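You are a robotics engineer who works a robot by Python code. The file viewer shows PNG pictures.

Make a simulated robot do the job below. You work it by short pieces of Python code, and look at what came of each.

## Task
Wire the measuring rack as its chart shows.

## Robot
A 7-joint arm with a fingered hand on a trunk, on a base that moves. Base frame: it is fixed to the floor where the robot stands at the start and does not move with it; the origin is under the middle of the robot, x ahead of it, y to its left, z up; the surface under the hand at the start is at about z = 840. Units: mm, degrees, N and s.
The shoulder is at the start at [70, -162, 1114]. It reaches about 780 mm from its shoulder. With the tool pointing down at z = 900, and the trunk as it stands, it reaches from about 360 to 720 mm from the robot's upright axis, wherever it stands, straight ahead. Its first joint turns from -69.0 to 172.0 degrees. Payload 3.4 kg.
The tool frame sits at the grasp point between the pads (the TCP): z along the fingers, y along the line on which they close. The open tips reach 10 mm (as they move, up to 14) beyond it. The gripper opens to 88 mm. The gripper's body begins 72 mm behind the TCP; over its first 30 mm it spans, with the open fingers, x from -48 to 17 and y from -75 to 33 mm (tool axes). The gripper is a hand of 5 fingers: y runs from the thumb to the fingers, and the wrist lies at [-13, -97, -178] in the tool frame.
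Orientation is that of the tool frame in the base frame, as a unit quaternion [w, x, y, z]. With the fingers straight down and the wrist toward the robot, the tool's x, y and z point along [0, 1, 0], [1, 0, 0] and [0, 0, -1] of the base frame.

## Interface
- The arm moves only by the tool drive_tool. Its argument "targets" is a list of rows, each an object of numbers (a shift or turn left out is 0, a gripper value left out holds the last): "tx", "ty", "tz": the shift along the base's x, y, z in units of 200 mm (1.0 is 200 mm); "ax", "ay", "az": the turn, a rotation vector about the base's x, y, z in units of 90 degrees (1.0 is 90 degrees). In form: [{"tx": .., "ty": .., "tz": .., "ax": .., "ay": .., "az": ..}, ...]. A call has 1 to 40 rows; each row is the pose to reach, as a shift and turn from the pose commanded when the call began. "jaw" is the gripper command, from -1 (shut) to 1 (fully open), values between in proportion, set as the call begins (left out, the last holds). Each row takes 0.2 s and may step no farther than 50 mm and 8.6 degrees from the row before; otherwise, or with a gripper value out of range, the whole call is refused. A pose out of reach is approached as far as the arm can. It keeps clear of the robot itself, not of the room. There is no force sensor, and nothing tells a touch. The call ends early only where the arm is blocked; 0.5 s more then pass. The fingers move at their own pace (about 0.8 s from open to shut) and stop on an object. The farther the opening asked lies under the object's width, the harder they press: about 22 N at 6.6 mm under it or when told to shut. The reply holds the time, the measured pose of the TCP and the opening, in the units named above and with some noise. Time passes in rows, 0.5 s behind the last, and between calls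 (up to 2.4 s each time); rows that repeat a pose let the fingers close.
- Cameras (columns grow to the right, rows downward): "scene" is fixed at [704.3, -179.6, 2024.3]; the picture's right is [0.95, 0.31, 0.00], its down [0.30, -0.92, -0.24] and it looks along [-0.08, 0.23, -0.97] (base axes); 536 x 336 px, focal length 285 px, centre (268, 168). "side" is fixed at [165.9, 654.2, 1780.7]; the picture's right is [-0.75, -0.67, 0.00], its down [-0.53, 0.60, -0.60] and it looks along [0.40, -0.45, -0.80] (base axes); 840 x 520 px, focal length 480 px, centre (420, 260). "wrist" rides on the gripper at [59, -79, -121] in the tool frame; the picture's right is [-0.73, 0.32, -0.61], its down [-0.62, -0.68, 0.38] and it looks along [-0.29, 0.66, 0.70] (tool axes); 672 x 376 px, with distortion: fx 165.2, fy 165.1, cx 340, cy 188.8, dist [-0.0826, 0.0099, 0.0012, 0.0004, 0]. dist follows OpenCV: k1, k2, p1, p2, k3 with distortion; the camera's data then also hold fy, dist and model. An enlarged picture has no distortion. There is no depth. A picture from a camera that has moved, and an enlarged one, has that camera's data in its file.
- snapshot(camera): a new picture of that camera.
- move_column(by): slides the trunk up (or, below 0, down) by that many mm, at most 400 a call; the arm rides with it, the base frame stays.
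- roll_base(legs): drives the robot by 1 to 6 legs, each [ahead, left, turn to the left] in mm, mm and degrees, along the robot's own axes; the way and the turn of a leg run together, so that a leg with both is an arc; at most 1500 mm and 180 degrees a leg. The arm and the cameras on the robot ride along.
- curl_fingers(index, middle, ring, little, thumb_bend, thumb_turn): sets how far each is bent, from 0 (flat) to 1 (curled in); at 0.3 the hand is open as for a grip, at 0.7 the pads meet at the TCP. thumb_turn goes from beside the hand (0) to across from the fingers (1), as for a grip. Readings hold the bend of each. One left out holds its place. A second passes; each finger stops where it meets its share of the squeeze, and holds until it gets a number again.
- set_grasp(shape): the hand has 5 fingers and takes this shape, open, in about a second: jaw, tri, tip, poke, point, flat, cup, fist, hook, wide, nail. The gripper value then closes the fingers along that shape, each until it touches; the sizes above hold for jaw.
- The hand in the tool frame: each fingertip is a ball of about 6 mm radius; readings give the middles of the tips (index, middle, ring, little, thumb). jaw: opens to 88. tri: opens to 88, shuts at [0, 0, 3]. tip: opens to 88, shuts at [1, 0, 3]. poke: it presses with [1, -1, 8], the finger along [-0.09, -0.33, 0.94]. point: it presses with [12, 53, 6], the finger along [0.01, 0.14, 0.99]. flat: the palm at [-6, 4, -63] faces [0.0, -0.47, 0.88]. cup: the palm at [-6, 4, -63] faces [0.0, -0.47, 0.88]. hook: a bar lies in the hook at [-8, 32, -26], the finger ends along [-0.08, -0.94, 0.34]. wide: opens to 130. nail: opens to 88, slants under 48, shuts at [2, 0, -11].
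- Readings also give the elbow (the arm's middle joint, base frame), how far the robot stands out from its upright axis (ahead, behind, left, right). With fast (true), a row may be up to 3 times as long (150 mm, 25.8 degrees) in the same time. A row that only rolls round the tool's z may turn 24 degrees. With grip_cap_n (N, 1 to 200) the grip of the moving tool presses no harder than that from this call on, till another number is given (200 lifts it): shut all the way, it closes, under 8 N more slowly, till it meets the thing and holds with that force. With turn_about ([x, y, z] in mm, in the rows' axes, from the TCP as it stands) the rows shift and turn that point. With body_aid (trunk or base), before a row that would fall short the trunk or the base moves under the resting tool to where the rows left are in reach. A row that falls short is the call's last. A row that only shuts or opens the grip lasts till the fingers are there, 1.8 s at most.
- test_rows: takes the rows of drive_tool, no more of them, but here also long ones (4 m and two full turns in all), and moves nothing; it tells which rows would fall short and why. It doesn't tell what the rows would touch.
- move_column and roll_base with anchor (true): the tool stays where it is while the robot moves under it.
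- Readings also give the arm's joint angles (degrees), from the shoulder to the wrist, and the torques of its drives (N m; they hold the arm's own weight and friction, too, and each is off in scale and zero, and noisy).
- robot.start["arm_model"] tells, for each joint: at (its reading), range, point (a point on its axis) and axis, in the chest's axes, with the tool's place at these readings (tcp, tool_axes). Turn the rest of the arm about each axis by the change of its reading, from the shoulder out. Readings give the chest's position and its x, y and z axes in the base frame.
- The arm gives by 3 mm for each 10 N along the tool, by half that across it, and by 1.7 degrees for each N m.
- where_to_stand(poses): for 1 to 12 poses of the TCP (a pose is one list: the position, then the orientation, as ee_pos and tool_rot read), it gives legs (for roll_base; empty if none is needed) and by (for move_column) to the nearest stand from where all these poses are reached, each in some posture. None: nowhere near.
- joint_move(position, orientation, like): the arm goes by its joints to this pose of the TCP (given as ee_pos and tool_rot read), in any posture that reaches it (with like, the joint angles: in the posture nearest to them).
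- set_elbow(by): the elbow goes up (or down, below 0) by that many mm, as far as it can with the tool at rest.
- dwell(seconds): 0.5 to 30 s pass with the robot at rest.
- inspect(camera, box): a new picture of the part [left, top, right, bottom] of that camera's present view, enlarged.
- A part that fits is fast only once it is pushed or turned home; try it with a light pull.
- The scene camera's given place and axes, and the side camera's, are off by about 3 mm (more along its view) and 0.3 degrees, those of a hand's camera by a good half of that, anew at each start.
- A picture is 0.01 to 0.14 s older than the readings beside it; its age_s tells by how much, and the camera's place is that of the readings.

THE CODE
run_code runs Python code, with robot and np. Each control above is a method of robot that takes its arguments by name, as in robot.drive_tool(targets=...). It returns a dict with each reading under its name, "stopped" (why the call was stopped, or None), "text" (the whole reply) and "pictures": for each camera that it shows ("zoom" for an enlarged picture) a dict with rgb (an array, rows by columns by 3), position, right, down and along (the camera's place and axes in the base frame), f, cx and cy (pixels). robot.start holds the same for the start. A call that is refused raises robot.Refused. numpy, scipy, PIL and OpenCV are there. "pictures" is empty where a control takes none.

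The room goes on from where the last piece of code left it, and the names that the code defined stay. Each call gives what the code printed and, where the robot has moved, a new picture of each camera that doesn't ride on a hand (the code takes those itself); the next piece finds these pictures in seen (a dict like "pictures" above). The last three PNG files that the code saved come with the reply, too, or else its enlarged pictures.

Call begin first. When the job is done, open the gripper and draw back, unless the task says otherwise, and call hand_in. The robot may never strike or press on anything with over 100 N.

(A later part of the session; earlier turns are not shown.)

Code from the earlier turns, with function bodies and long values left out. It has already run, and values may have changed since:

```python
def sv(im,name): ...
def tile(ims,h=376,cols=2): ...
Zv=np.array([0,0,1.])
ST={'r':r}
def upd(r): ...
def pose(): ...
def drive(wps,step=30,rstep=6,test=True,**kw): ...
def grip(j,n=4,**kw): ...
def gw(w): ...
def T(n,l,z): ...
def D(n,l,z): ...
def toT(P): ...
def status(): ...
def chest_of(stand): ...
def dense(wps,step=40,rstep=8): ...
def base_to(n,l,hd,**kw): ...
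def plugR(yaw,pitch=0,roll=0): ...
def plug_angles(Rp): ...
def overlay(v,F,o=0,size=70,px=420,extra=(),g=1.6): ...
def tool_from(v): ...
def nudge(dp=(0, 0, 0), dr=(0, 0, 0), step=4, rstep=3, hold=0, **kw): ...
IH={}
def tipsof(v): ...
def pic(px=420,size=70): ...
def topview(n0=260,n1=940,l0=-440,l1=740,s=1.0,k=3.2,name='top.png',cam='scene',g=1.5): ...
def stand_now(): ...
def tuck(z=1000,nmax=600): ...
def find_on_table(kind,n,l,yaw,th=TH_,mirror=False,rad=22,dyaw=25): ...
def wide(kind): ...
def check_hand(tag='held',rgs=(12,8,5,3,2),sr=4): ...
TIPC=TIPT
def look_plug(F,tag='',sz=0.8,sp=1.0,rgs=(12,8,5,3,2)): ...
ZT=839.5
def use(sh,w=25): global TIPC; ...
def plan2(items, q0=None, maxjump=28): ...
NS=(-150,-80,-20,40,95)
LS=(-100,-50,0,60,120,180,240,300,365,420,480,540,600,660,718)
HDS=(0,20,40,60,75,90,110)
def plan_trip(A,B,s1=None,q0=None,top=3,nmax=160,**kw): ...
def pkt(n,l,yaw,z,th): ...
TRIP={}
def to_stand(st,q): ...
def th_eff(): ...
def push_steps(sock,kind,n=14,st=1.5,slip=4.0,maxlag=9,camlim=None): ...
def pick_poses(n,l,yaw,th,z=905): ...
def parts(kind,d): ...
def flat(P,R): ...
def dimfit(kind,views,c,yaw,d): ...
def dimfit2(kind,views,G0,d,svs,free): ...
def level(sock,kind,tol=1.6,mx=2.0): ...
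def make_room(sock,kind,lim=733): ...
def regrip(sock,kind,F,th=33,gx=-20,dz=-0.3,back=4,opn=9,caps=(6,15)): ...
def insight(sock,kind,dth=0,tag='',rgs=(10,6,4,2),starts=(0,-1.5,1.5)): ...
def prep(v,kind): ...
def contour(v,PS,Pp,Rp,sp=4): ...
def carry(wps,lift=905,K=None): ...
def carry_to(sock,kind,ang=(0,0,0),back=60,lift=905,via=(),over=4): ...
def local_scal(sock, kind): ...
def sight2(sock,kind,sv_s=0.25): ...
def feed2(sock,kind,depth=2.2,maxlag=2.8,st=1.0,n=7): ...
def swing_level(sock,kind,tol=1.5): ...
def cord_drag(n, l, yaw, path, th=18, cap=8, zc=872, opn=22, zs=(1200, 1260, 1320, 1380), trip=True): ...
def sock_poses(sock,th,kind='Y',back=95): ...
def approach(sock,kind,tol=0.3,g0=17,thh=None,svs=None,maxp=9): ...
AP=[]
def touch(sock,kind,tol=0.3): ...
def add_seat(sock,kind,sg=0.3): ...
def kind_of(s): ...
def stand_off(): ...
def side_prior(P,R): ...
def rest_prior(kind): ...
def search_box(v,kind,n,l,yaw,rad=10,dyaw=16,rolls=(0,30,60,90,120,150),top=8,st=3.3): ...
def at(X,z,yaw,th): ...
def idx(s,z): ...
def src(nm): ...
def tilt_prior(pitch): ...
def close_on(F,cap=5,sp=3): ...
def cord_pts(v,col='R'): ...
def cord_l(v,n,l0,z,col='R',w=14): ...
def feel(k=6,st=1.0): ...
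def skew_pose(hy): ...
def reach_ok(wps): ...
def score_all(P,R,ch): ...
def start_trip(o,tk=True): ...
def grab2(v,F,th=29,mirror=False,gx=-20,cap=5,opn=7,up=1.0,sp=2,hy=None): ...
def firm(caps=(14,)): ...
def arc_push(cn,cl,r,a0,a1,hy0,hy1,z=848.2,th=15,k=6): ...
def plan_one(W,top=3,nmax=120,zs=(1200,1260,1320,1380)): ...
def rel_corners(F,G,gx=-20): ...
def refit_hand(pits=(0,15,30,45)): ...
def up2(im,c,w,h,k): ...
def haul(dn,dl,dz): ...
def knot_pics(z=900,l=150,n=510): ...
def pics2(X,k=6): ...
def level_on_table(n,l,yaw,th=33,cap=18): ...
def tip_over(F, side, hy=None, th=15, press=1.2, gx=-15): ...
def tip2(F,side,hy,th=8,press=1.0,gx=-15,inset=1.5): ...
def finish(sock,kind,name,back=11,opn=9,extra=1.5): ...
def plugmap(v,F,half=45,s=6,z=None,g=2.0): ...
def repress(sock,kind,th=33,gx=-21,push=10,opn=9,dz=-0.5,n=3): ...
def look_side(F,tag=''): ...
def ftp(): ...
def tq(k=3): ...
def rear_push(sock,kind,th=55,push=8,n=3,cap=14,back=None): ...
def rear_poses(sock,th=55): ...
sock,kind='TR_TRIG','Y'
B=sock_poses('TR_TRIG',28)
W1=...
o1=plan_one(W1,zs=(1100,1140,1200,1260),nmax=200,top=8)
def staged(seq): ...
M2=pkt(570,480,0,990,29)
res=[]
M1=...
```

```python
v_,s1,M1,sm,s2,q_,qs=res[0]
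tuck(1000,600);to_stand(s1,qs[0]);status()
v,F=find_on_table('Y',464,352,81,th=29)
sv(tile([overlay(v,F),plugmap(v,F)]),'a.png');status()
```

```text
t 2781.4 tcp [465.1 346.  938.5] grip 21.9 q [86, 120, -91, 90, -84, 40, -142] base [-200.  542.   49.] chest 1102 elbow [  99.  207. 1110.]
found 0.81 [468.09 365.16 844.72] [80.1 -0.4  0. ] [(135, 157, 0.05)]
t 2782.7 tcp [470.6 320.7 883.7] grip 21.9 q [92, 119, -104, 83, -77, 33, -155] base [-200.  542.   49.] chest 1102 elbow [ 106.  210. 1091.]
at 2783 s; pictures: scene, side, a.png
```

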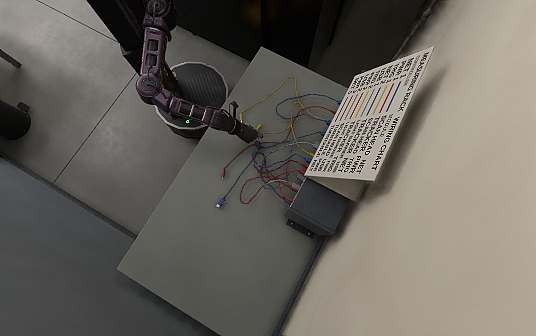

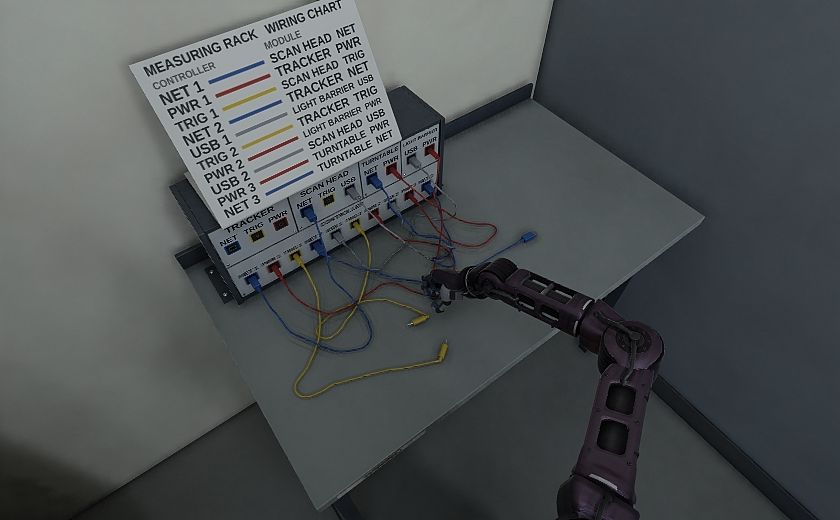

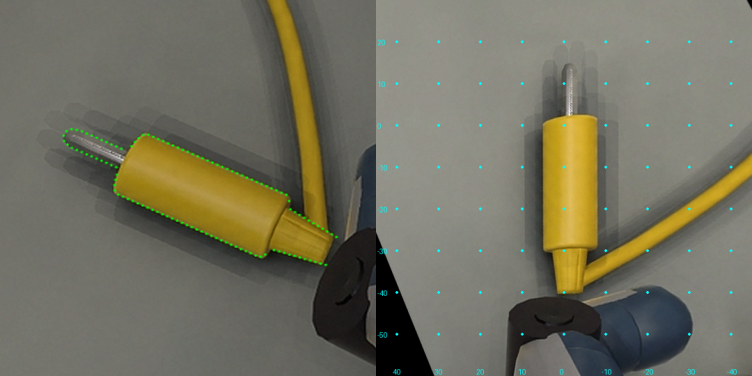

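```python
r_=grab2(v,F,th=30,gx=-19.5,up=0.6,opn=6.5);ftp()
im=[firm((10,))];ftp()
im.append(firm((14,)));ftp()
sv(tile(r_[:1]+im[-1:]),'a.png');status()
```

```text
over axis from tips [18.4  1.9 -2.9] plug [466.6 365.8 845.7] [80.4  0.2  0.1] dyaw 0.2 w 19.0 [(94, 152, 0.19)]
at axis from tips [18.8  0.  -1.2] plug [467.6 366.9 846.9] [78.9  0.7 -0. ] dyaw -1.5 w 19.2 [(99, 151, 0.27)]
shut axis from tips [17.2  0.4 -1.5] plug [470.4 364.4 846.8] [67.2  0.3  0. ] dyaw -13.2 w 9.9 [(73, 152, 0.26)]
held axis from tips [17.1  0.4 -1.4] plug [467.6 362.4 856.5] [72.3 -1.   0.2] dyaw -8.0 w 9.4 [(71, 151, 0.2)]
tips [  3.2   9.  -10.8] [  2.4 -12.  -12. ]
cap10 axis from tips [17.3  0.3 -1.7] plug [466.5 363.  856.2] [76.3 -0.7  0.5] dyaw -4.0 w 7.8 [(75, 152, 0.19)]
tips [  3.2   9.  -10.8] [  2.  -11.6 -11.8]
cap14 axis from tips [17.2  0.8 -1.6] plug [465.8 363.  856.2] [77.4 -1.3  0.6] dyaw -2.9 w 6.5 [(74, 152, 0.16)]
tips [  3.4   7.3 -10.3] [  2.  -11.6 -11.8]
t 2793.4 tcp [464.6 350.7 846.4] grip 6.5 q [88, 116, -110, 88, -83, 22, -143] base [-200.  542.   49.] chest 1098 elbow [ 114.  212. 1091.]
at 2793 s; pictures: scene, side, a.png
```

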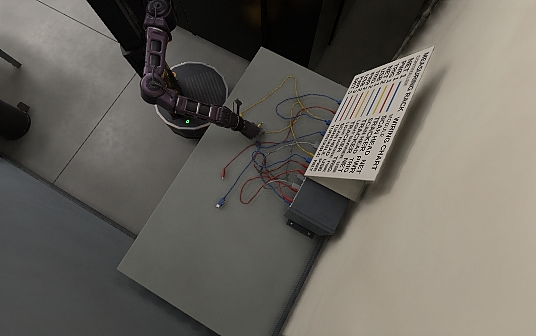

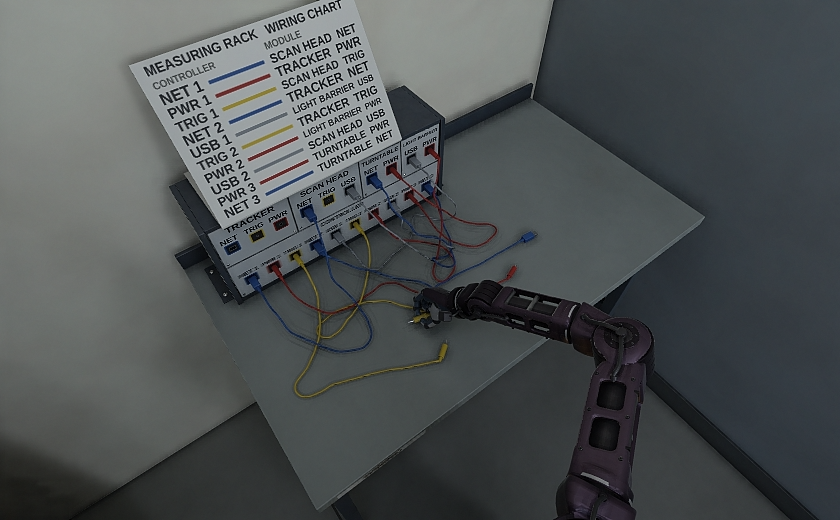

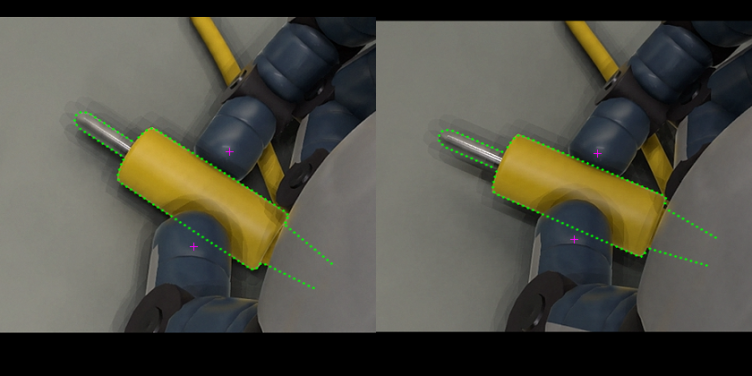

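```python
def shift_stand(st,K=2):
    a=np.array(stand_now(),float);b=np.array(st,float)
    for k in range(1,K+1):
        x=a+(b-a)*k/K
        r=base_to(x[0],x[1],x[2],anchor=True)
        if r and r['stopped']: print(r['text'][:300]);raise RuntimeError('base stopped')
        dz=x[3]-stand_now()[3]
        if abs(dz)>5:
            r=upd(robot.move_column(by=float(dz),anchor=True))
            if r and r['stopped']: print(r['text'][:300]);raise RuntimeError('column stopped')
    status()
W=[pkt(465,347,80,890,30),pkt(485,365,45,910,27),pkt(*M1)]
print(reach_ok(W))
drive(W,step=12,rstep=4);status()
IH['a2'],IH['B2']=IH['a'],IH['B'];v,F=check_hand('turned',sr=10);im=[overlay(v,F)]
shift_stand(sm)
IH['a2'],IH['B2']=IH['a'],IH['B'];v,F=check_hand('shifted',sr=10);im.append(overlay(v,F))
sv(tile(im),'a.png')
```

```text
True
t 2798.3 tcp [503.7 381.4 920.1] grip 6.1 q [6, 104, -26, 93, -120, 80, -33] base [-200.  542.   50.] chest 1102 elbow [ 214.  307. 1167.]
turned axis from tips [17.5  0.3 -3. ] plug [516.8 386.6 927.2] [14.5 -0.3  1.1] dyaw 4.6 w 6.1 [(74, 150, 0.15)]
t 2808.0 tcp [503.7 380.9 918. ] grip 5.6 q [29, 120, -100, 106, -141, 42, 3] base [-98. 662.  60.] chest 1199 elbow [ 287.  440. 1310.]
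shifted axis from tips [17.4  0.1 -3.5] plug [517.7 384.5 928.3] [11.3  4.1  0.7] dyaw 1.1 w 5.6 [(81, 152, 0.12)]
at 2808 s; pictures: scene, side, a.png
```

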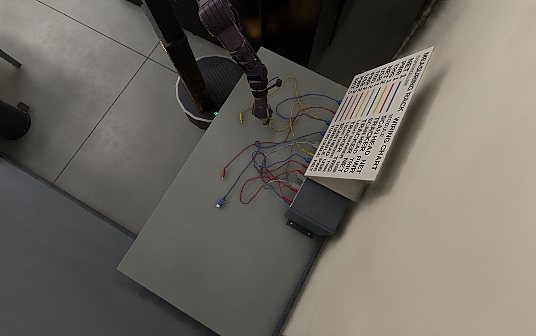

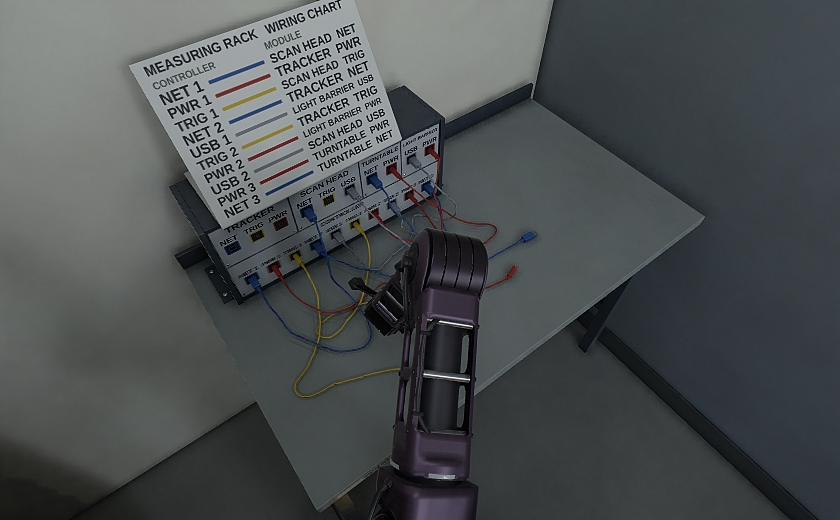

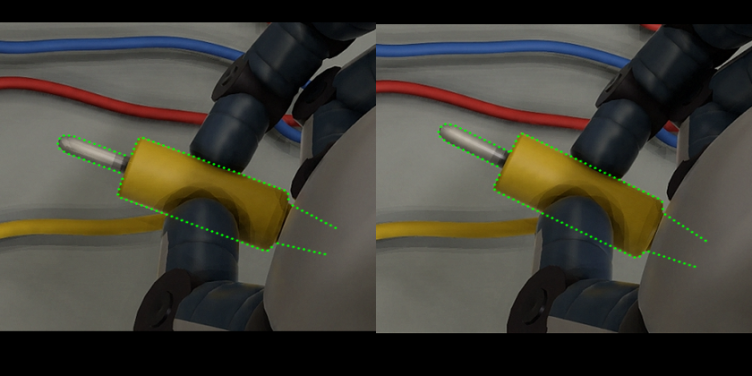

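```python
grip(-1,n=1,grip_cap_n=7)
drive([pkt(490,392,-10,860,30)],step=14,rstep=5)
IH['a2'],IH['B2']=IH['a'],IH['B'];v,F=check_hand('low',sr=10)
shift_stand(s2,K=1)
IH['a2'],IH['B2']=IH['a'],IH['B'];v,F=check_hand('shifted',sr=10)
sv(overlay(v,F,extra=tipsof(v)),'a.png')
```

```text
low axis from tips [17.2  0.6 -2.8] plug [506.9 389.6 861.2] [-9.   7.9  0.4] dyaw 0.7 w 6.5 [(71, 152, 0.21)]
t 2817.7 tcp [494.4 387.2 850.7] grip 6.6 q [27, 77, -146, 90, -154, 35, 88] base [-21. 658.  75.] chest 1317 elbow [ 446.  621. 1232.]
shifted axis from tips [17.   0.7 -2.8] plug [505.7 388.4 860.5] [-7.8  8.7  0.3] dyaw 2.3 w 6.6 [(74, 149, 0.2)]
at 2818 s; pictures: scene, side, a.png
```

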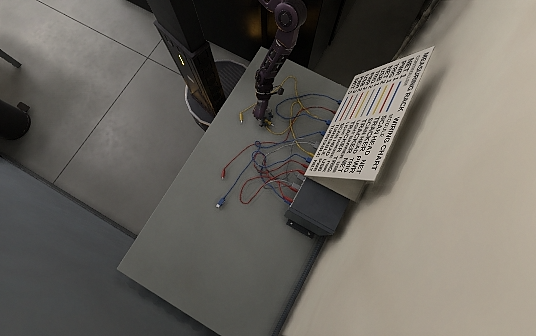

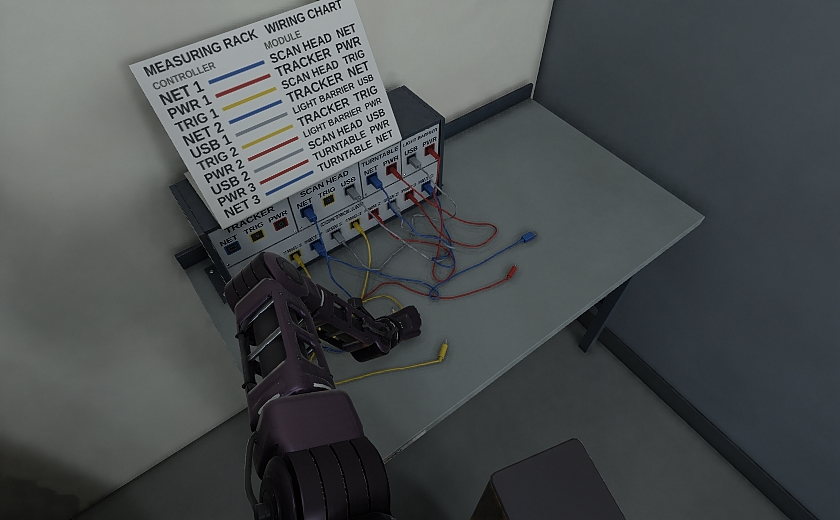

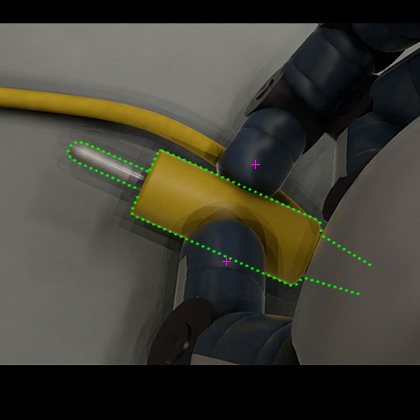

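```python
W=[pkt(460,380,-40,864,30),pkt(435,345,-75,862,30),pkt(445,305,-80,860,30)]
print(reach_ok(W))
drive(W,step=12,rstep=4);status()
IH['a2'],IH['B2']=IH['a'],IH['B'];v,F=check_hand('moved',sr=10)
sv(overlay(v,F,extra=tipsof(v)),'a.png')
topview(300,750,200,700,s=0.6,k=5,name='b.png')
```

```text
True
t 2822.7 tcp [444.9 300.  849.5] grip 6.6 q [-18, 68, -108, 41, -6, 51, -10] base [-21. 658.  75.] chest 1320 elbow [ 408.  562. 1188.]
moved axis from tips [17.2  0.5 -3.2] plug [447.8 289.2 859.6] [-78.7   9.1   0.3] dyaw 1.1 w 6.6 [(71, 149, 0.14)]
at 2823 s; pictures: scene, side, a.png, b.png
```

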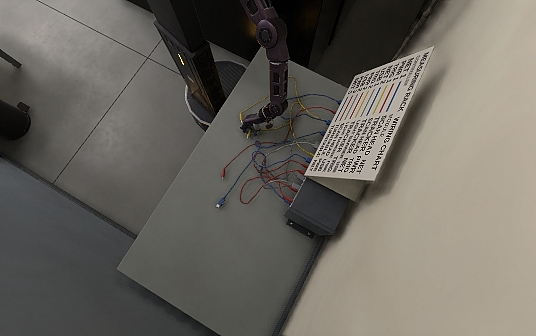

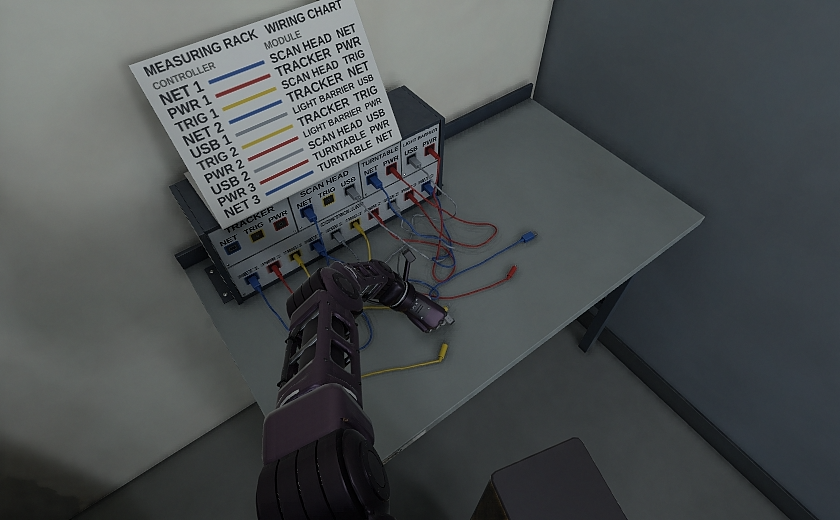

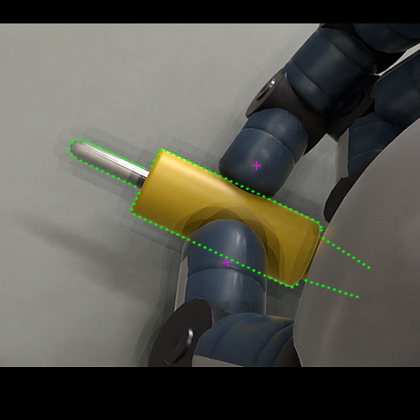

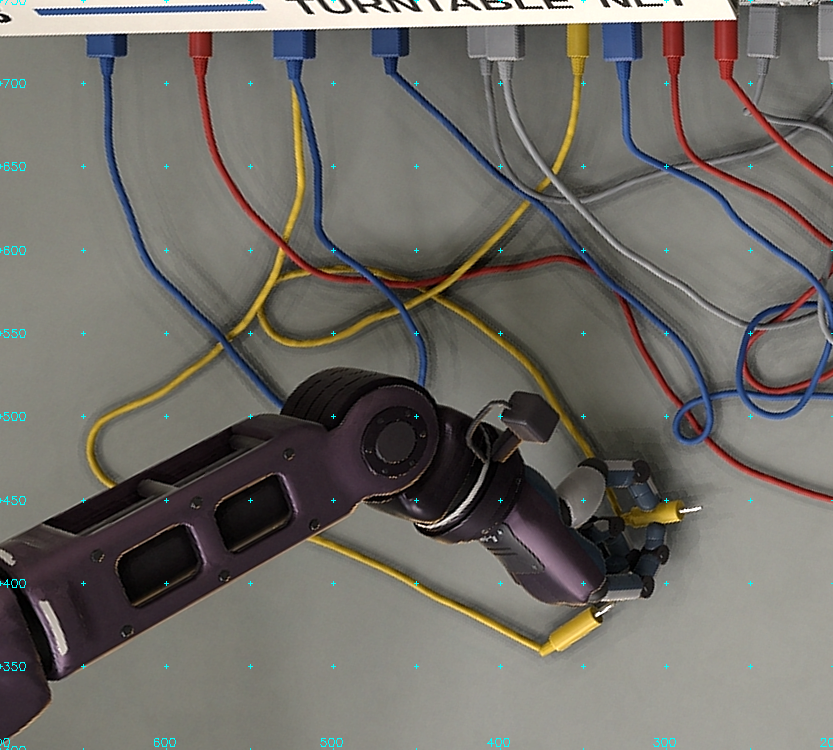

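```python
p,R=tool_from(v);zt=toT(p+R@TIPC)[2];print('tips z',zt)
nudge([0,0,-(zt-(ZT+9.5))],step=3);nudge([0,0,-2],step=1)
grip(gw(wide('Y')+6),n=4,grip_cap_n=200)
F['P']=T(*toT(F['P'])[:2],ZT+6);F['R']=plugR(plug_angles(F['R'])[0])
v,F=look_plug(F,'open',sp=2,rgs=(16,12,8,5,3,2));status()
sv(overlay(v,F,extra=tipsof(v)),'a.png')
```

```text
tips z 860.0478211004549
open axis from tips [18.1  0.8 -1.4] plug [448.3 290.1 846.9] [-78.4   0.8  -0.2] dyaw 1.5 w 18.3 [(91, 152, 0.19)]
t 2827.1 tcp [443.8 302.9 836.3] grip 18.3 q [-18, 64, -108, 35, -6, 53, -10] base [-21. 658.  75.] chest 1320 elbow [ 394.  556. 1175.]
at 2827 s; pictures: scene, side, a.png
```

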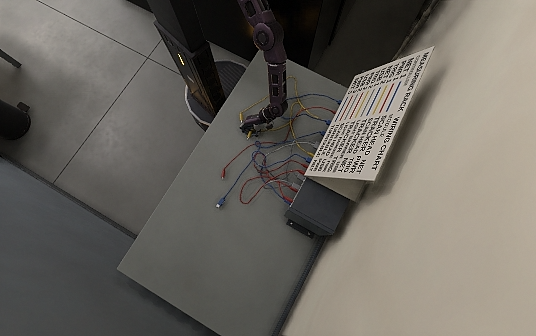

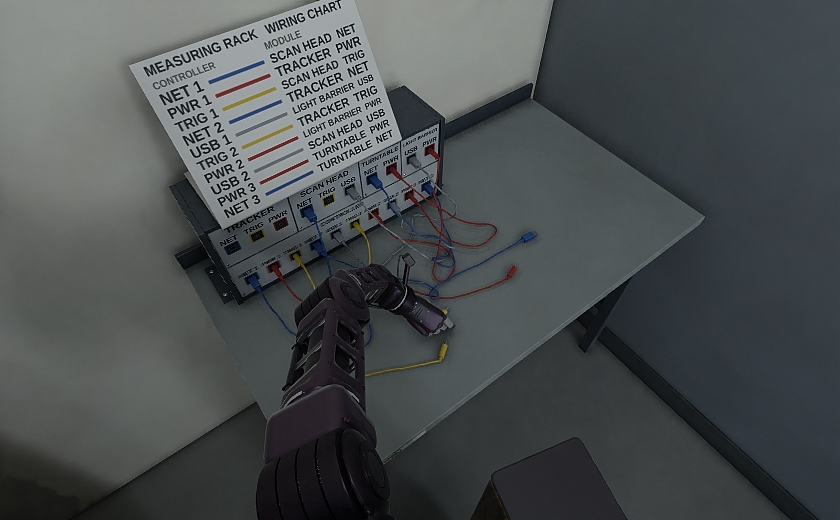

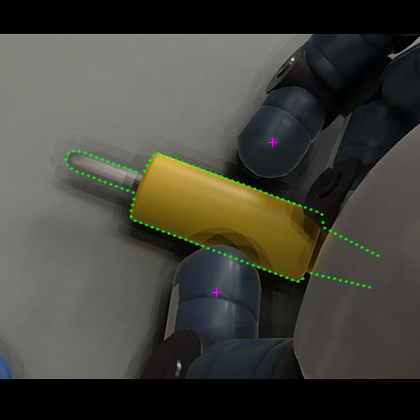

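```python
a=F['R'][:,0];nudge(-a*2+np.cross(Zv,a)*0.6,step=1)
for k in range(3):
    nudge([0,0,-0.9],step=1,hold=1);v,F=look_plug(F,f'down{k}',sp=1.5,rgs=(8,5,3,2));p,R=pose();print('   ',toT(p+R@TIPC).round(1),ST['r']['joint torques'][:4]);ftp()
sv(overlay(v,F,extra=tipsof(v)),'a.png')
```

```text
down0 axis from tips [19.7  0.7 -0.6] plug [448.  290.4 846.3] [-78.8   0.5  -0.4] dyaw 1.1 w 18.3 [(97, 152, 0.13)]
    [443.9 308.1 847.2] [-3.98, 12.87, -1.07, -1.03]
tips [  2.1  15.2 -10.4] [  2.  -16.2 -11.7]
down1 axis from tips [19.8  0.5  0.6] plug [447.8 290.6 847.9] [-79.6   3.2  -0.7] dyaw 0.3 w 19.1 [(94, 152, 0.17)]
    [443.6 310.1 846.7] [-3.71, 12.84, -0.72, -0.71]
tips [  2.   15.3 -10.5] [  1.5 -14.9 -12.9]
down2 axis from tips [19.5  0.1  0.6] plug [447.3 290.5 848.2] [-80.4   3.9  -0.9] dyaw -0.5 w 18.7 [(86, 151, 0.27)]
    [443.9 309.8 846.9] [-4.69, 11.74, -0.87, -0.97]
tips [  2.   15.3 -10.5] [  1.5 -14.9 -12.9]
at 2831 s; pictures: scene, side, a.png
```

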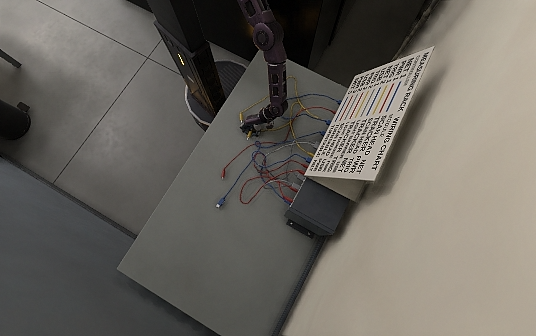

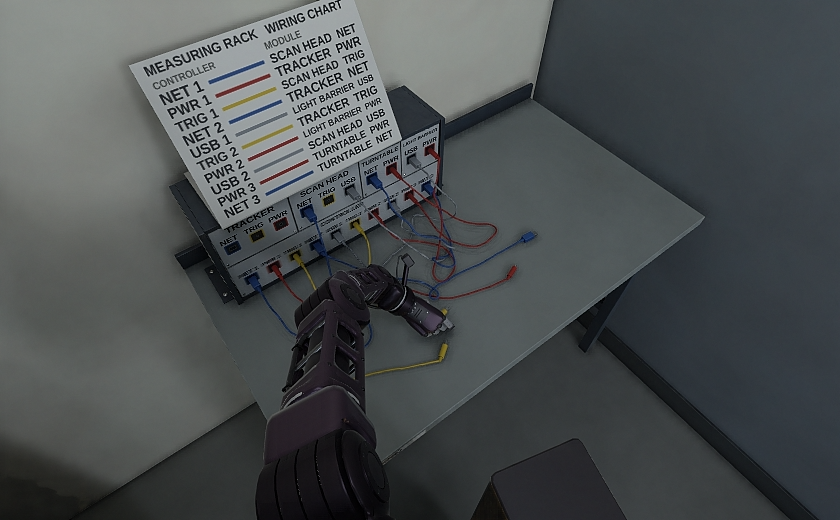

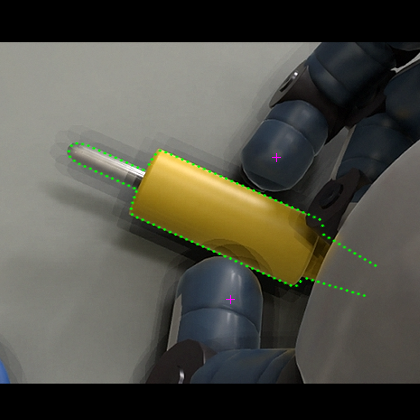

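```python
nudge([0,0,0.7],step=1)
r_=close_on(F,5,2);ftp()
im=[firm((12,))];ftp()
upd(robot.dwell(seconds=2));v,F=check_hand('wait');print('th_eff',th_eff())
W=[pkt(480,340,-55,900,32),pkt(560,450,-15,980,33),pkt(640,540,0,1018,31)]
print(reach_ok(W))
sv(tile(r_[:1]+im[-1:]),'a.png')
```

```text
shut axis from tips [20.2  0.7 -0. ] plug [450.2 291.1 848.5] [-77.3   5.4  -0.8] dyaw 2.6 w 7.1 [(90, 151, 0.2)]
held axis from tips [19.9  0.5 -0.4] plug [450.  290.1 856.6] [-76.7   5.8  -0.9] dyaw 3.1 w 6.9 [(78, 150, 0.17)]
tips [ 3.5  7.6 -9.5] [  1.8 -11.6 -12. ]
cap12 axis from tips [20.2  0.6 -0.3] plug [450.4 289.9 856.8] [-75.8   6.2  -0.9] dyaw 4.0 w 6.3 [(83, 151, 0.19)]
tips [ 3.5  7.6 -9.5] [  1.8 -11.6 -12. ]
wait axis from tips [20.2  0.7 -0.2] plug [450.4 290.  856.8] [-75.7   6.3  -0.8] dyaw 4.1 w 6.3 [(83, 151, 0.17)]
th_eff 23.782667163377383
True
at 2838 s; pictures: scene, side, a.png
```

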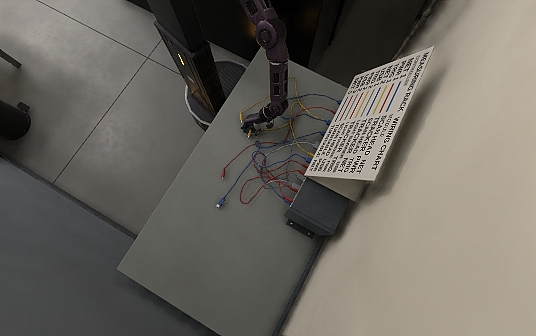

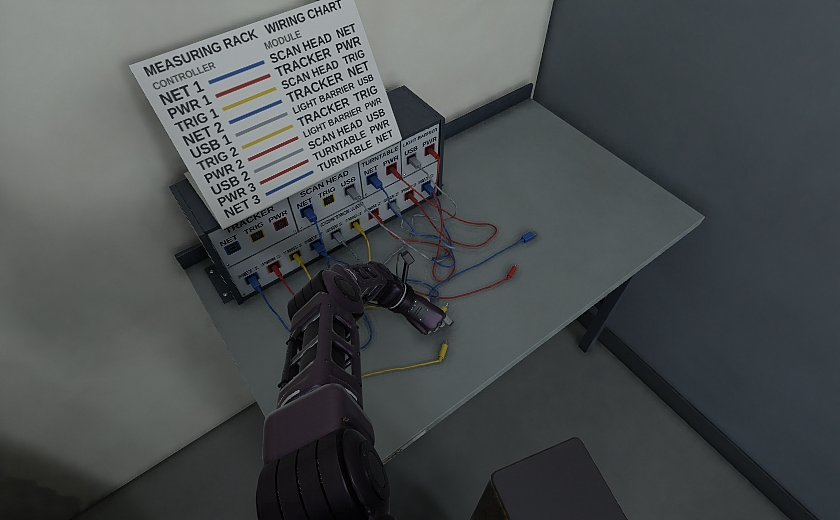

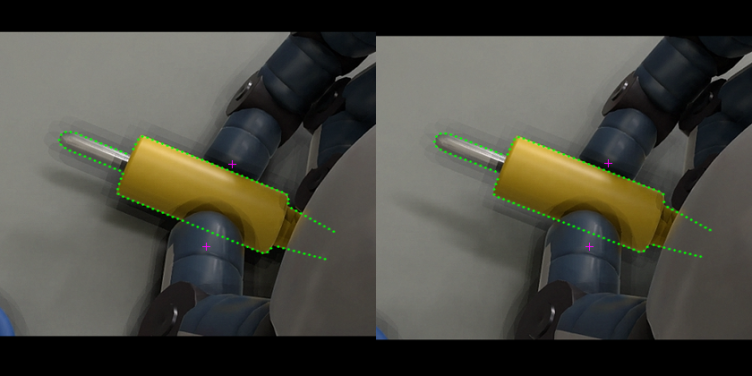

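```python
firm((15,))
TRIP['s2']=tuple(stand_now())
drive([pkt(455,312,-78,890,31)]+W[:2],step=14,rstep=4)
IH['a2'],IH['B2']=IH['a'],IH['B'];v,F=check_hand('mid',sr=10);print('th_eff',th_eff());status()
im=[carry_to(sock,kind,via=W[2:],back=60,lift=885)];print('th_eff',th_eff());status()
sv(tile(im),'a.png')
```

```text
cap15 axis from tips [20.4  0.7 -0.2] plug [450.7 289.9 857. ] [-75.1   6.7  -0.8] dyaw 4.7 w 5.9 [(85, 151, 0.16)]
mid axis from tips [21.   0.5 -0.2] plug [579.5 446.5 984.1] [-13.5   8.8  -0.3] dyaw 1.3 w 5.8 [(83, 152, 0.21)]
th_eff 24.25832633664796
t 2844.5 tcp [563.9 447.9 970. ] grip 5.8 q [15, 106, -105, 103, -128, 47, 44] base [-21. 658.  75.] chest 1317 elbow [ 444.  584. 1372.]
carried axis from tips [21.   0.5 -0.3] plug [ 673.8  558.  1019.5] [ 0.4  1.3 -0.4] dyaw 1.8 w 5.8 [(88, 152, 0.16)]
th_eff 22.87477744520025
t 2847.4 tcp [ 656.4  556.5 1009.5] grip 5.8 q [16, 108, -82, 90, -109, 55, 0] base [-21. 658.  75.] chest 1317 elbow [ 439.  587. 1387.]
at 2847 s; pictures: scene, side, a.png
```

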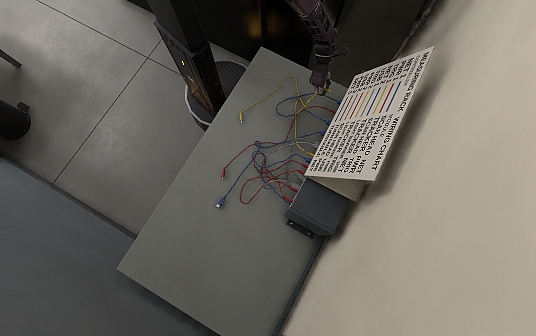

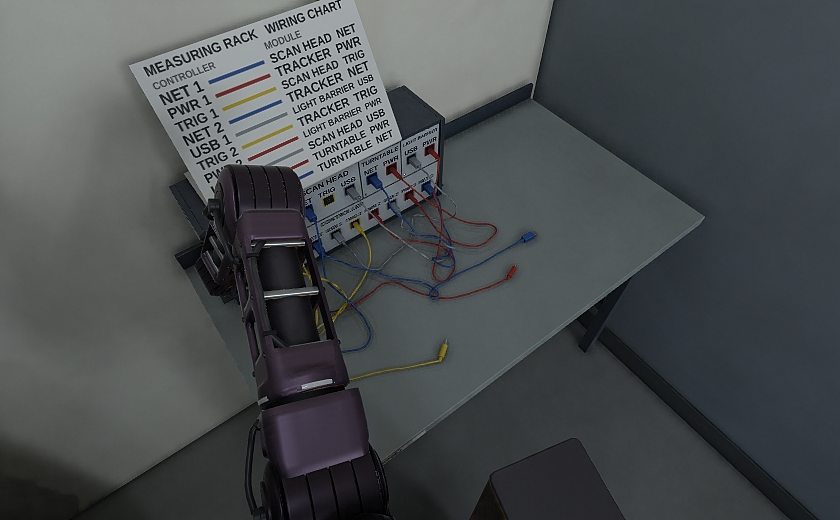

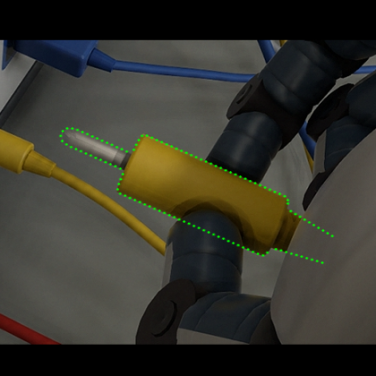

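```python
tip=approach(sock,kind,thh=29,tol=0.25,maxp=7)
touch(sock,kind)
ims=feed2(sock,kind,depth=2.5,maxlag=2.8)
sv(tile(AP[:2]+ims[-1:]+pic()),'a.png')
```

```text
tip [-17.09  -1.01  -1.71] ang [-0.4  5.2 -0.3] | hand [20.8  0.7  3.6] w 5.8 | reg (43, 0.12) fit [(69, 152, 0.16), (28, 119, 1.01)] ds [-0.5 -0.2 -0.1]
tip [-17.47  -0.18  -0.02] ang [-0.5  5.1 -0.3] | hand [20.7  0.8  3.6] w 5.8 | reg (42, 0.13) fit [(72, 152, 0.19), (36, 119, 0.37)] ds [-0.5 -0.2 -0.1]
 tip [-3.17  0.61  0.3 ] ang [ 0.1  5.7 -0.3] | hand [20.7  0.8  3.6] [ 1.4 11.3 -0.2] w 5.8 | reg (19, 0.17) fit [(70, 152, 0.17)]
 tip [-3.02  0.4  -1.  ] ang [ 2.2  4.9 -0.6] | hand [20.7  1.8  3.2] [ 3.6 10.5 -0.7] w 5.8 | reg (19, 0.19) fit [(67, 150, 0.15)]
 tip [-3.15  1.21  0.09] ang [ 0.2  4.2 -0.8] | hand [20.8  1.8  3.2] [ 3.5 10.4 -0.6] w 5.9 | reg (19, 0.16) fit [(67, 151, 0.15)]
 tip [-2.94 -0.13  0.26] ang [ 0.3  4.2 -0.7] | hand [20.7  1.8  3.2] [ 3.5 10.4 -0.6] w 5.9 | reg (19, 0.17) fit [(69, 150, 0.15)]
cam n 712.9 th_eff 24.6
 tip [-0.95 -0.32  0.14] ang [ 0.3  4.3 -0.8] | hand [20.7  1.7  3.2] [ 3.5 10.5 -0.6] w 5.9 | reg (11, 0.18) fit [(63, 150, 0.15)]
 tip [-0.94 -0.24  0.28] ang [ 0.3  4.3 -0.8] | hand [20.7  1.7  3.2] [ 3.5 10.5 -0.6] w 5.7 | reg (11, 0.17) fit [(64, 150, 0.17)]
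cmd 0.1 tip [-0.  -0.1  0.2] ang [ 0.2  4.9 -0.7] | hand [20.8  1.7  3.2] [ 3.5 11.  -0.6] w 5.6 | reg 8 fit (63, 150, 0.12) cam 716
cmd 1.1 tip [ 1.2 -0.3  0.5] ang [-0.5  4.5 -0.7] | hand [20.8  1.4  3.2] [ 2.8 10.6 -0.5] w 5.6 | reg 9 fit (61, 151, 0.15) cam 717
cmd 2.1 tip [1.5 0.1 0.2] ang [ 0.1  4.2 -0.8] | hand [20.9  1.6  3.1] [ 3.3 10.2 -0.6] w 5.6 | reg 9 fit (58, 151, 0.13) cam 717
cmd 3.1 tip [2.7 0.3 0.1] ang [ 1.   5.8 -0.9] | hand [20.5  2.   3.8] [ 4.1 11.6 -0.7] w 5.7 | reg 9 fit (54, 151, 0.11) cam 718
at 2856 s; pictures: scene, side, a.png
```

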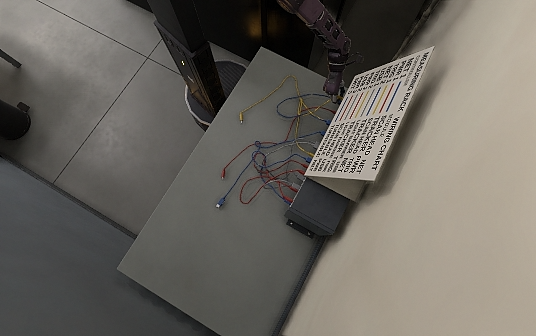

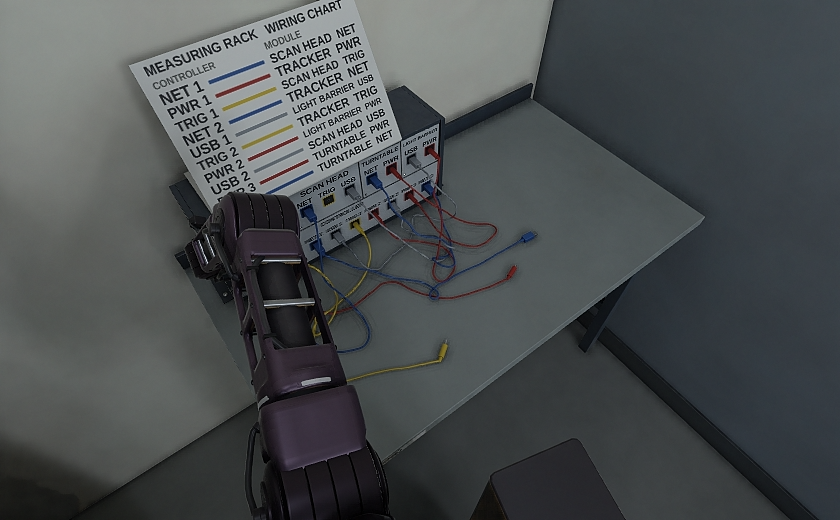

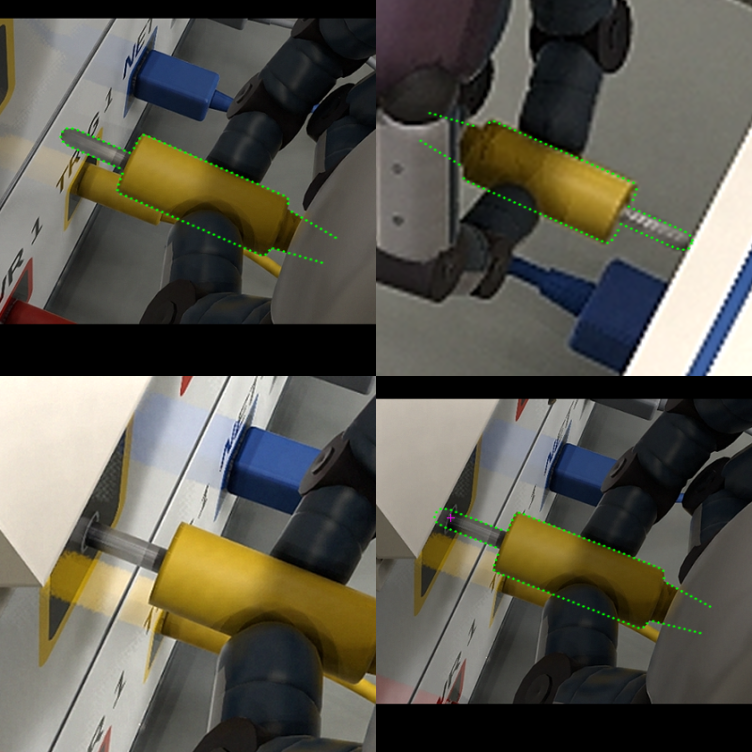

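```python
nudge(D(1,0,0.3),step=1);insight(sock,kind,tag='more')
ims=level(sock,kind)
make_room(sock,kind,lim=728)
print('th_eff',th_eff())
sv(tile(pic()),'a.png')
```

```text
more tip [3.3 0.4 0.2] ang [ 1.6  4.9 -1. ] | hand [20.   2.1  3.5] [ 4.8 10.7 -0.9] w 5.8 | reg 9 fit (54, 150, 0.1) cam 719
level tip [3.5 0.3 0.1] ang [ 0.9  0.8 -0.8] | hand [20.   1.8  2.2] [ 4.1  6.6 -0.7] w 6.5 | reg 9 fit (53, 151, 0.11) cam 719
pivot tip [3.2 0.2 0.2] ang [ 0.5  1.7 -0.7] | hand [20.   1.8  1.3] [ 3.7  5.4 -0.6] w 5.3 | reg 13 fit (56, 152, 0.13) cam 715
th_eff 29.63097979944661
at 2859 s; pictures: scene, side, a.png
```

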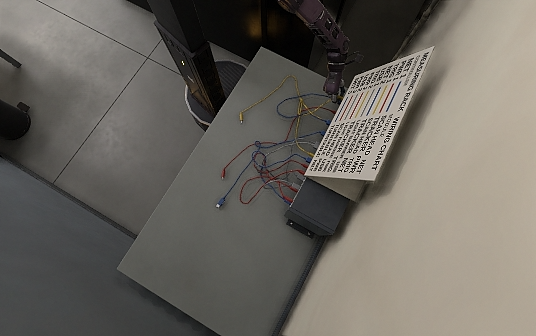

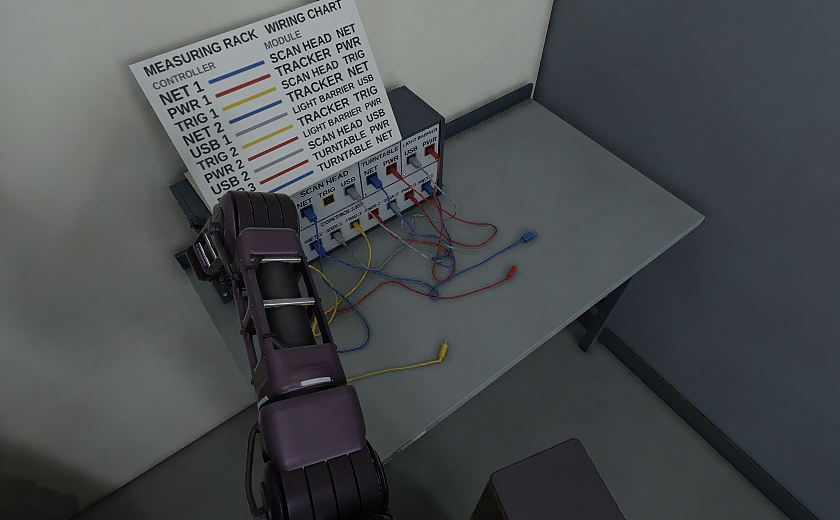

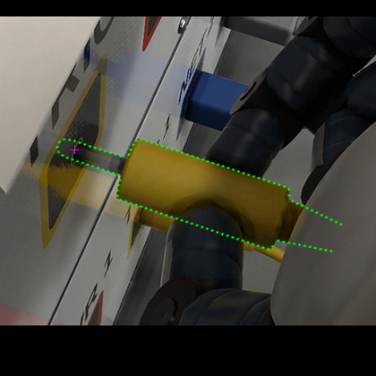

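```python
grip(-1,n=5,grip_cap_n=18); insight(sock,kind);ftp()
ims=push_steps(sock,kind,st=2,maxlag=10,camlim=741)
sv(tile(ims[-2:]+pic()),'a.png')
```

```text
tip [3.2 0.1 0.2] ang [ 0.1  0.9 -0.6] | hand [19.9  1.7  1.2] [ 3.4  4.6 -0.6] w 5.9 | reg 12 fit (54, 151, 0.1) cam 715
tips [ 2.7  7.6 -9.7] [  3.3 -12.1 -12. ]
+2.0 tip [3.7 0.2 0.1] ang [ 1.2 -0.1 -0.6] | hand [19.4  2.   0.9] [ 4.6  3.5 -0.7] w 5.8 | reg 10 fit (51, 152, 0.11) cam 716
+4.0 tip [4.8 0.2 0.2] ang [ 0.7  0.3 -0.7] | hand [19.1  1.6  1.2] [ 3.9  3.6 -0.7] w 5.5 | reg 9 fit (48, 151, 0.09) cam 716
+6.0 tip [7.2 0.1 0.1] ang [ 0.6 -0.7 -0.7] | hand [19.1  1.6  0.9] [ 3.8  2.6 -0.7] w 5.6 | reg 9 fit (43, 152, 0.09) cam 719
+8.0 tip [8.2 0.2 0. ] ang [ 0.8 -0.9 -0.7] | hand [18.6  1.6  0.8] [ 4.   2.4 -0.7] w 5.8 | reg 9 fit (35, 152, 0.07) cam 720
+10.0 tip [8.6 0.3 0.3] ang [ 2.6  2.5 -0.8] | hand [18.2  1.4  0.9] [ 5.8  5.8 -0.8] w 6.1 | reg 9 fit (26, 151, 0.15) cam 721
+12.0 tip [9.  0.3 0.3] ang [ 2.7  1.4 -0.8] | hand [17.9  1.4  0.6] [ 6.   4.8 -0.8] w 6.2 | reg 9 fit (20, 151, 0.08) cam 722
+14.0 tip [12.2  0.5  0.2] ang [ 2.1  1.1 -0.7] | hand [17.8  1.1  0.7] [ 5.3  4.7 -0.8] w 6.5 | reg 6 fit (9, 151, 0.08) cam 725
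at 2866 s; pictures: scene, side, a.png
```

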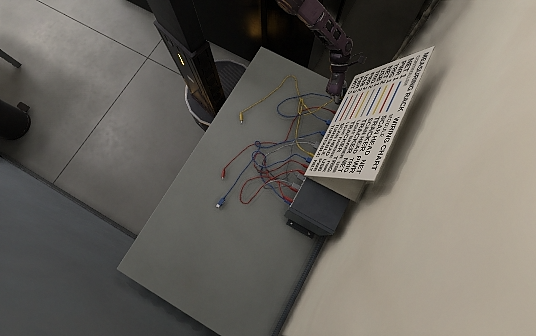

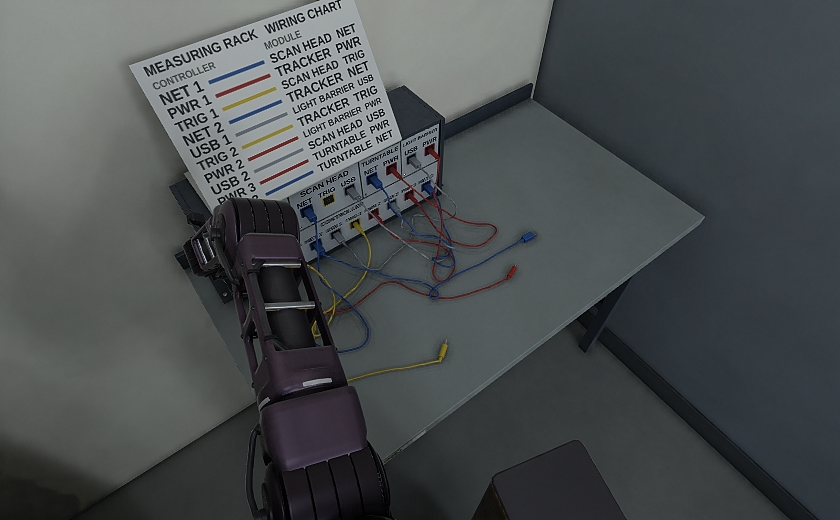

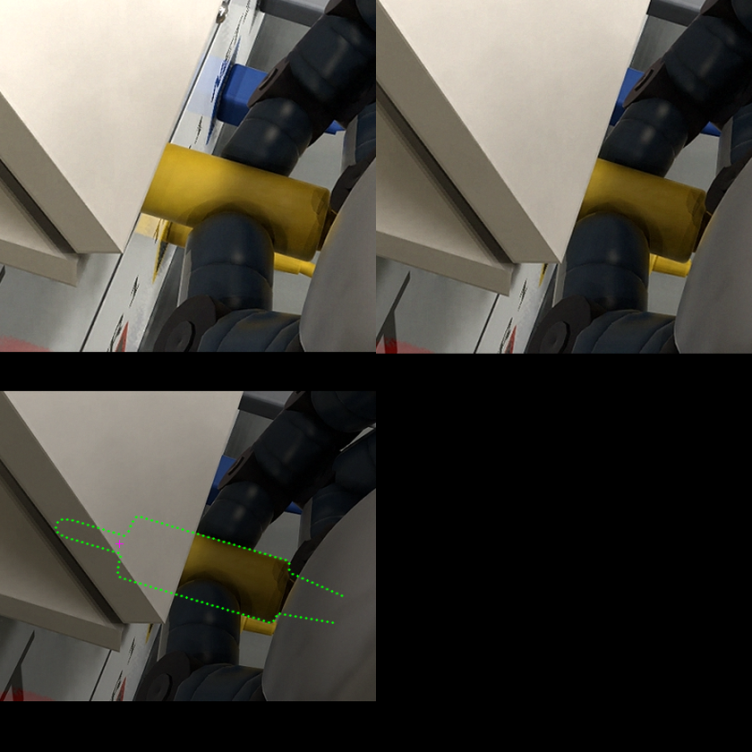

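```python
nudge(D(2,0,0),step=1,hold=1);insight(sock,kind,tag='more')
try:
    im=finish(sock,kind,'Y2',back=12,extra=1.5)
    sv(tile(im),'a.png')
except RuntimeError as e: print(e)
```

```text
more tip [13.5  0.5  0.2] ang [ 1.7  1.1 -0.7] | hand [18.1  0.8  0.4] [ 4.9  4.8 -0.7] w 5.8 | reg 6 fit (8, 151, 0.05) cam 727
pull tip [13.7  0.2  0.6] ang [ 0.3  3.2 -0.8] | hand [21.4  0.5  1.6] [ 3.4  6.6 -0.6] w 4.7 | reg 9 fit (14, 150, 0.07) cam 723
press tip [13.4  1.   0.1] ang [ 2.8  1.1 -0.7] | hand [18.3  1.3  0.1] [ 6.   4.8 -0.9] w 5.6 | reg 6 fit (11, 151, 0.23) cam 726
TR_TRIG: gap 0.16 ang [-0.6  0.3 -0. ] reg (16, 0.24) fit [(82, 155, 0.1)]
at 2877 s; pictures: scene, side, a.png
```

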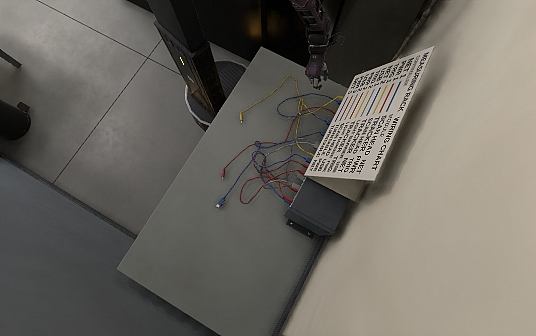

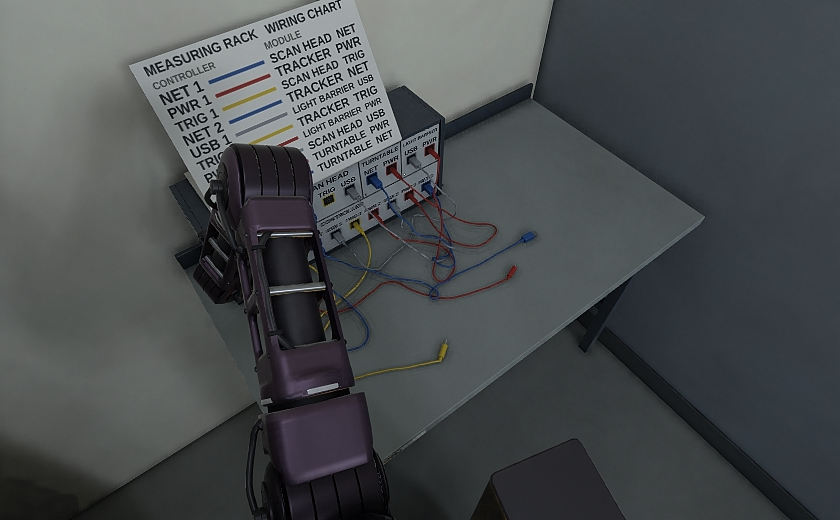

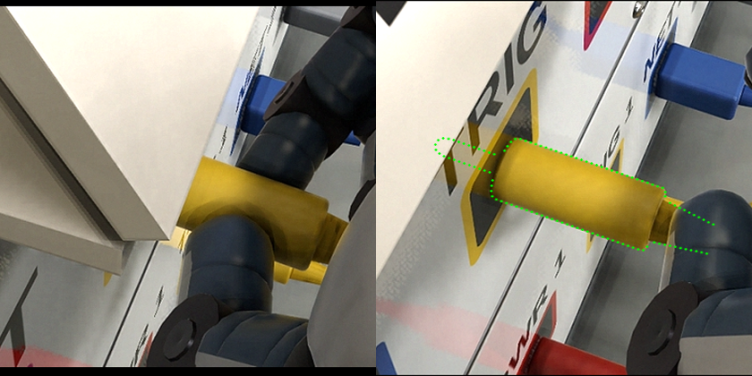

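```python
sock,kind='SH_TRIG','Y'
A=pick_poses(375,355,-53,29);B=sock_poses(sock,28)
o=plan_trip(A,B,nmax=120,zs=(1200,1260,1320,1380))
use('nail',19)
start_trip(o)
v,F=find_on_table('Y',375,355,-53,th=29)
sv(tile([overlay(v,F),plugmap(v,F)]),'a.png')
```

```text
27.8 [ -20  660   60 1260] [ -20  660   60 1260] via [517. 369. 952.] [-4, 119, -90, 125, -107, 43, 52] [-29, 109, -54, 63, -86, 30, -27]
27.9 [ -20  240  110 1260] [ -20  240  110 1260] via [517. 369. 952.] [1, 119, -86, 118, -50, 50, 46] [-27, 96, -93, 42, -22, 46, -43]
28.6 [ -20  300  110 1260] [ -20  300  110 1260] via [517. 369. 952.] [-13, 118, -91, 123, -43, 33, 33] [-12, 96, -117, 49, -10, 36, -52]
trip [ -20  660   60 1260] [ -20  660   60 1260] 28
t 2883.4 tcp [381.3 351.9 973.5] grip 20.5 q [-3, 119, -91, 125, -107, 43, 52] base [-22. 663.  60.] chest 1264 elbow [ 407.  505. 1386.]
found 0.76 [381.88 341.91 845.6 ] [-56.1  -0.6   0.1] [(135, 156, 0.07)]
at 2885 s; pictures: scene, side, a.png
```

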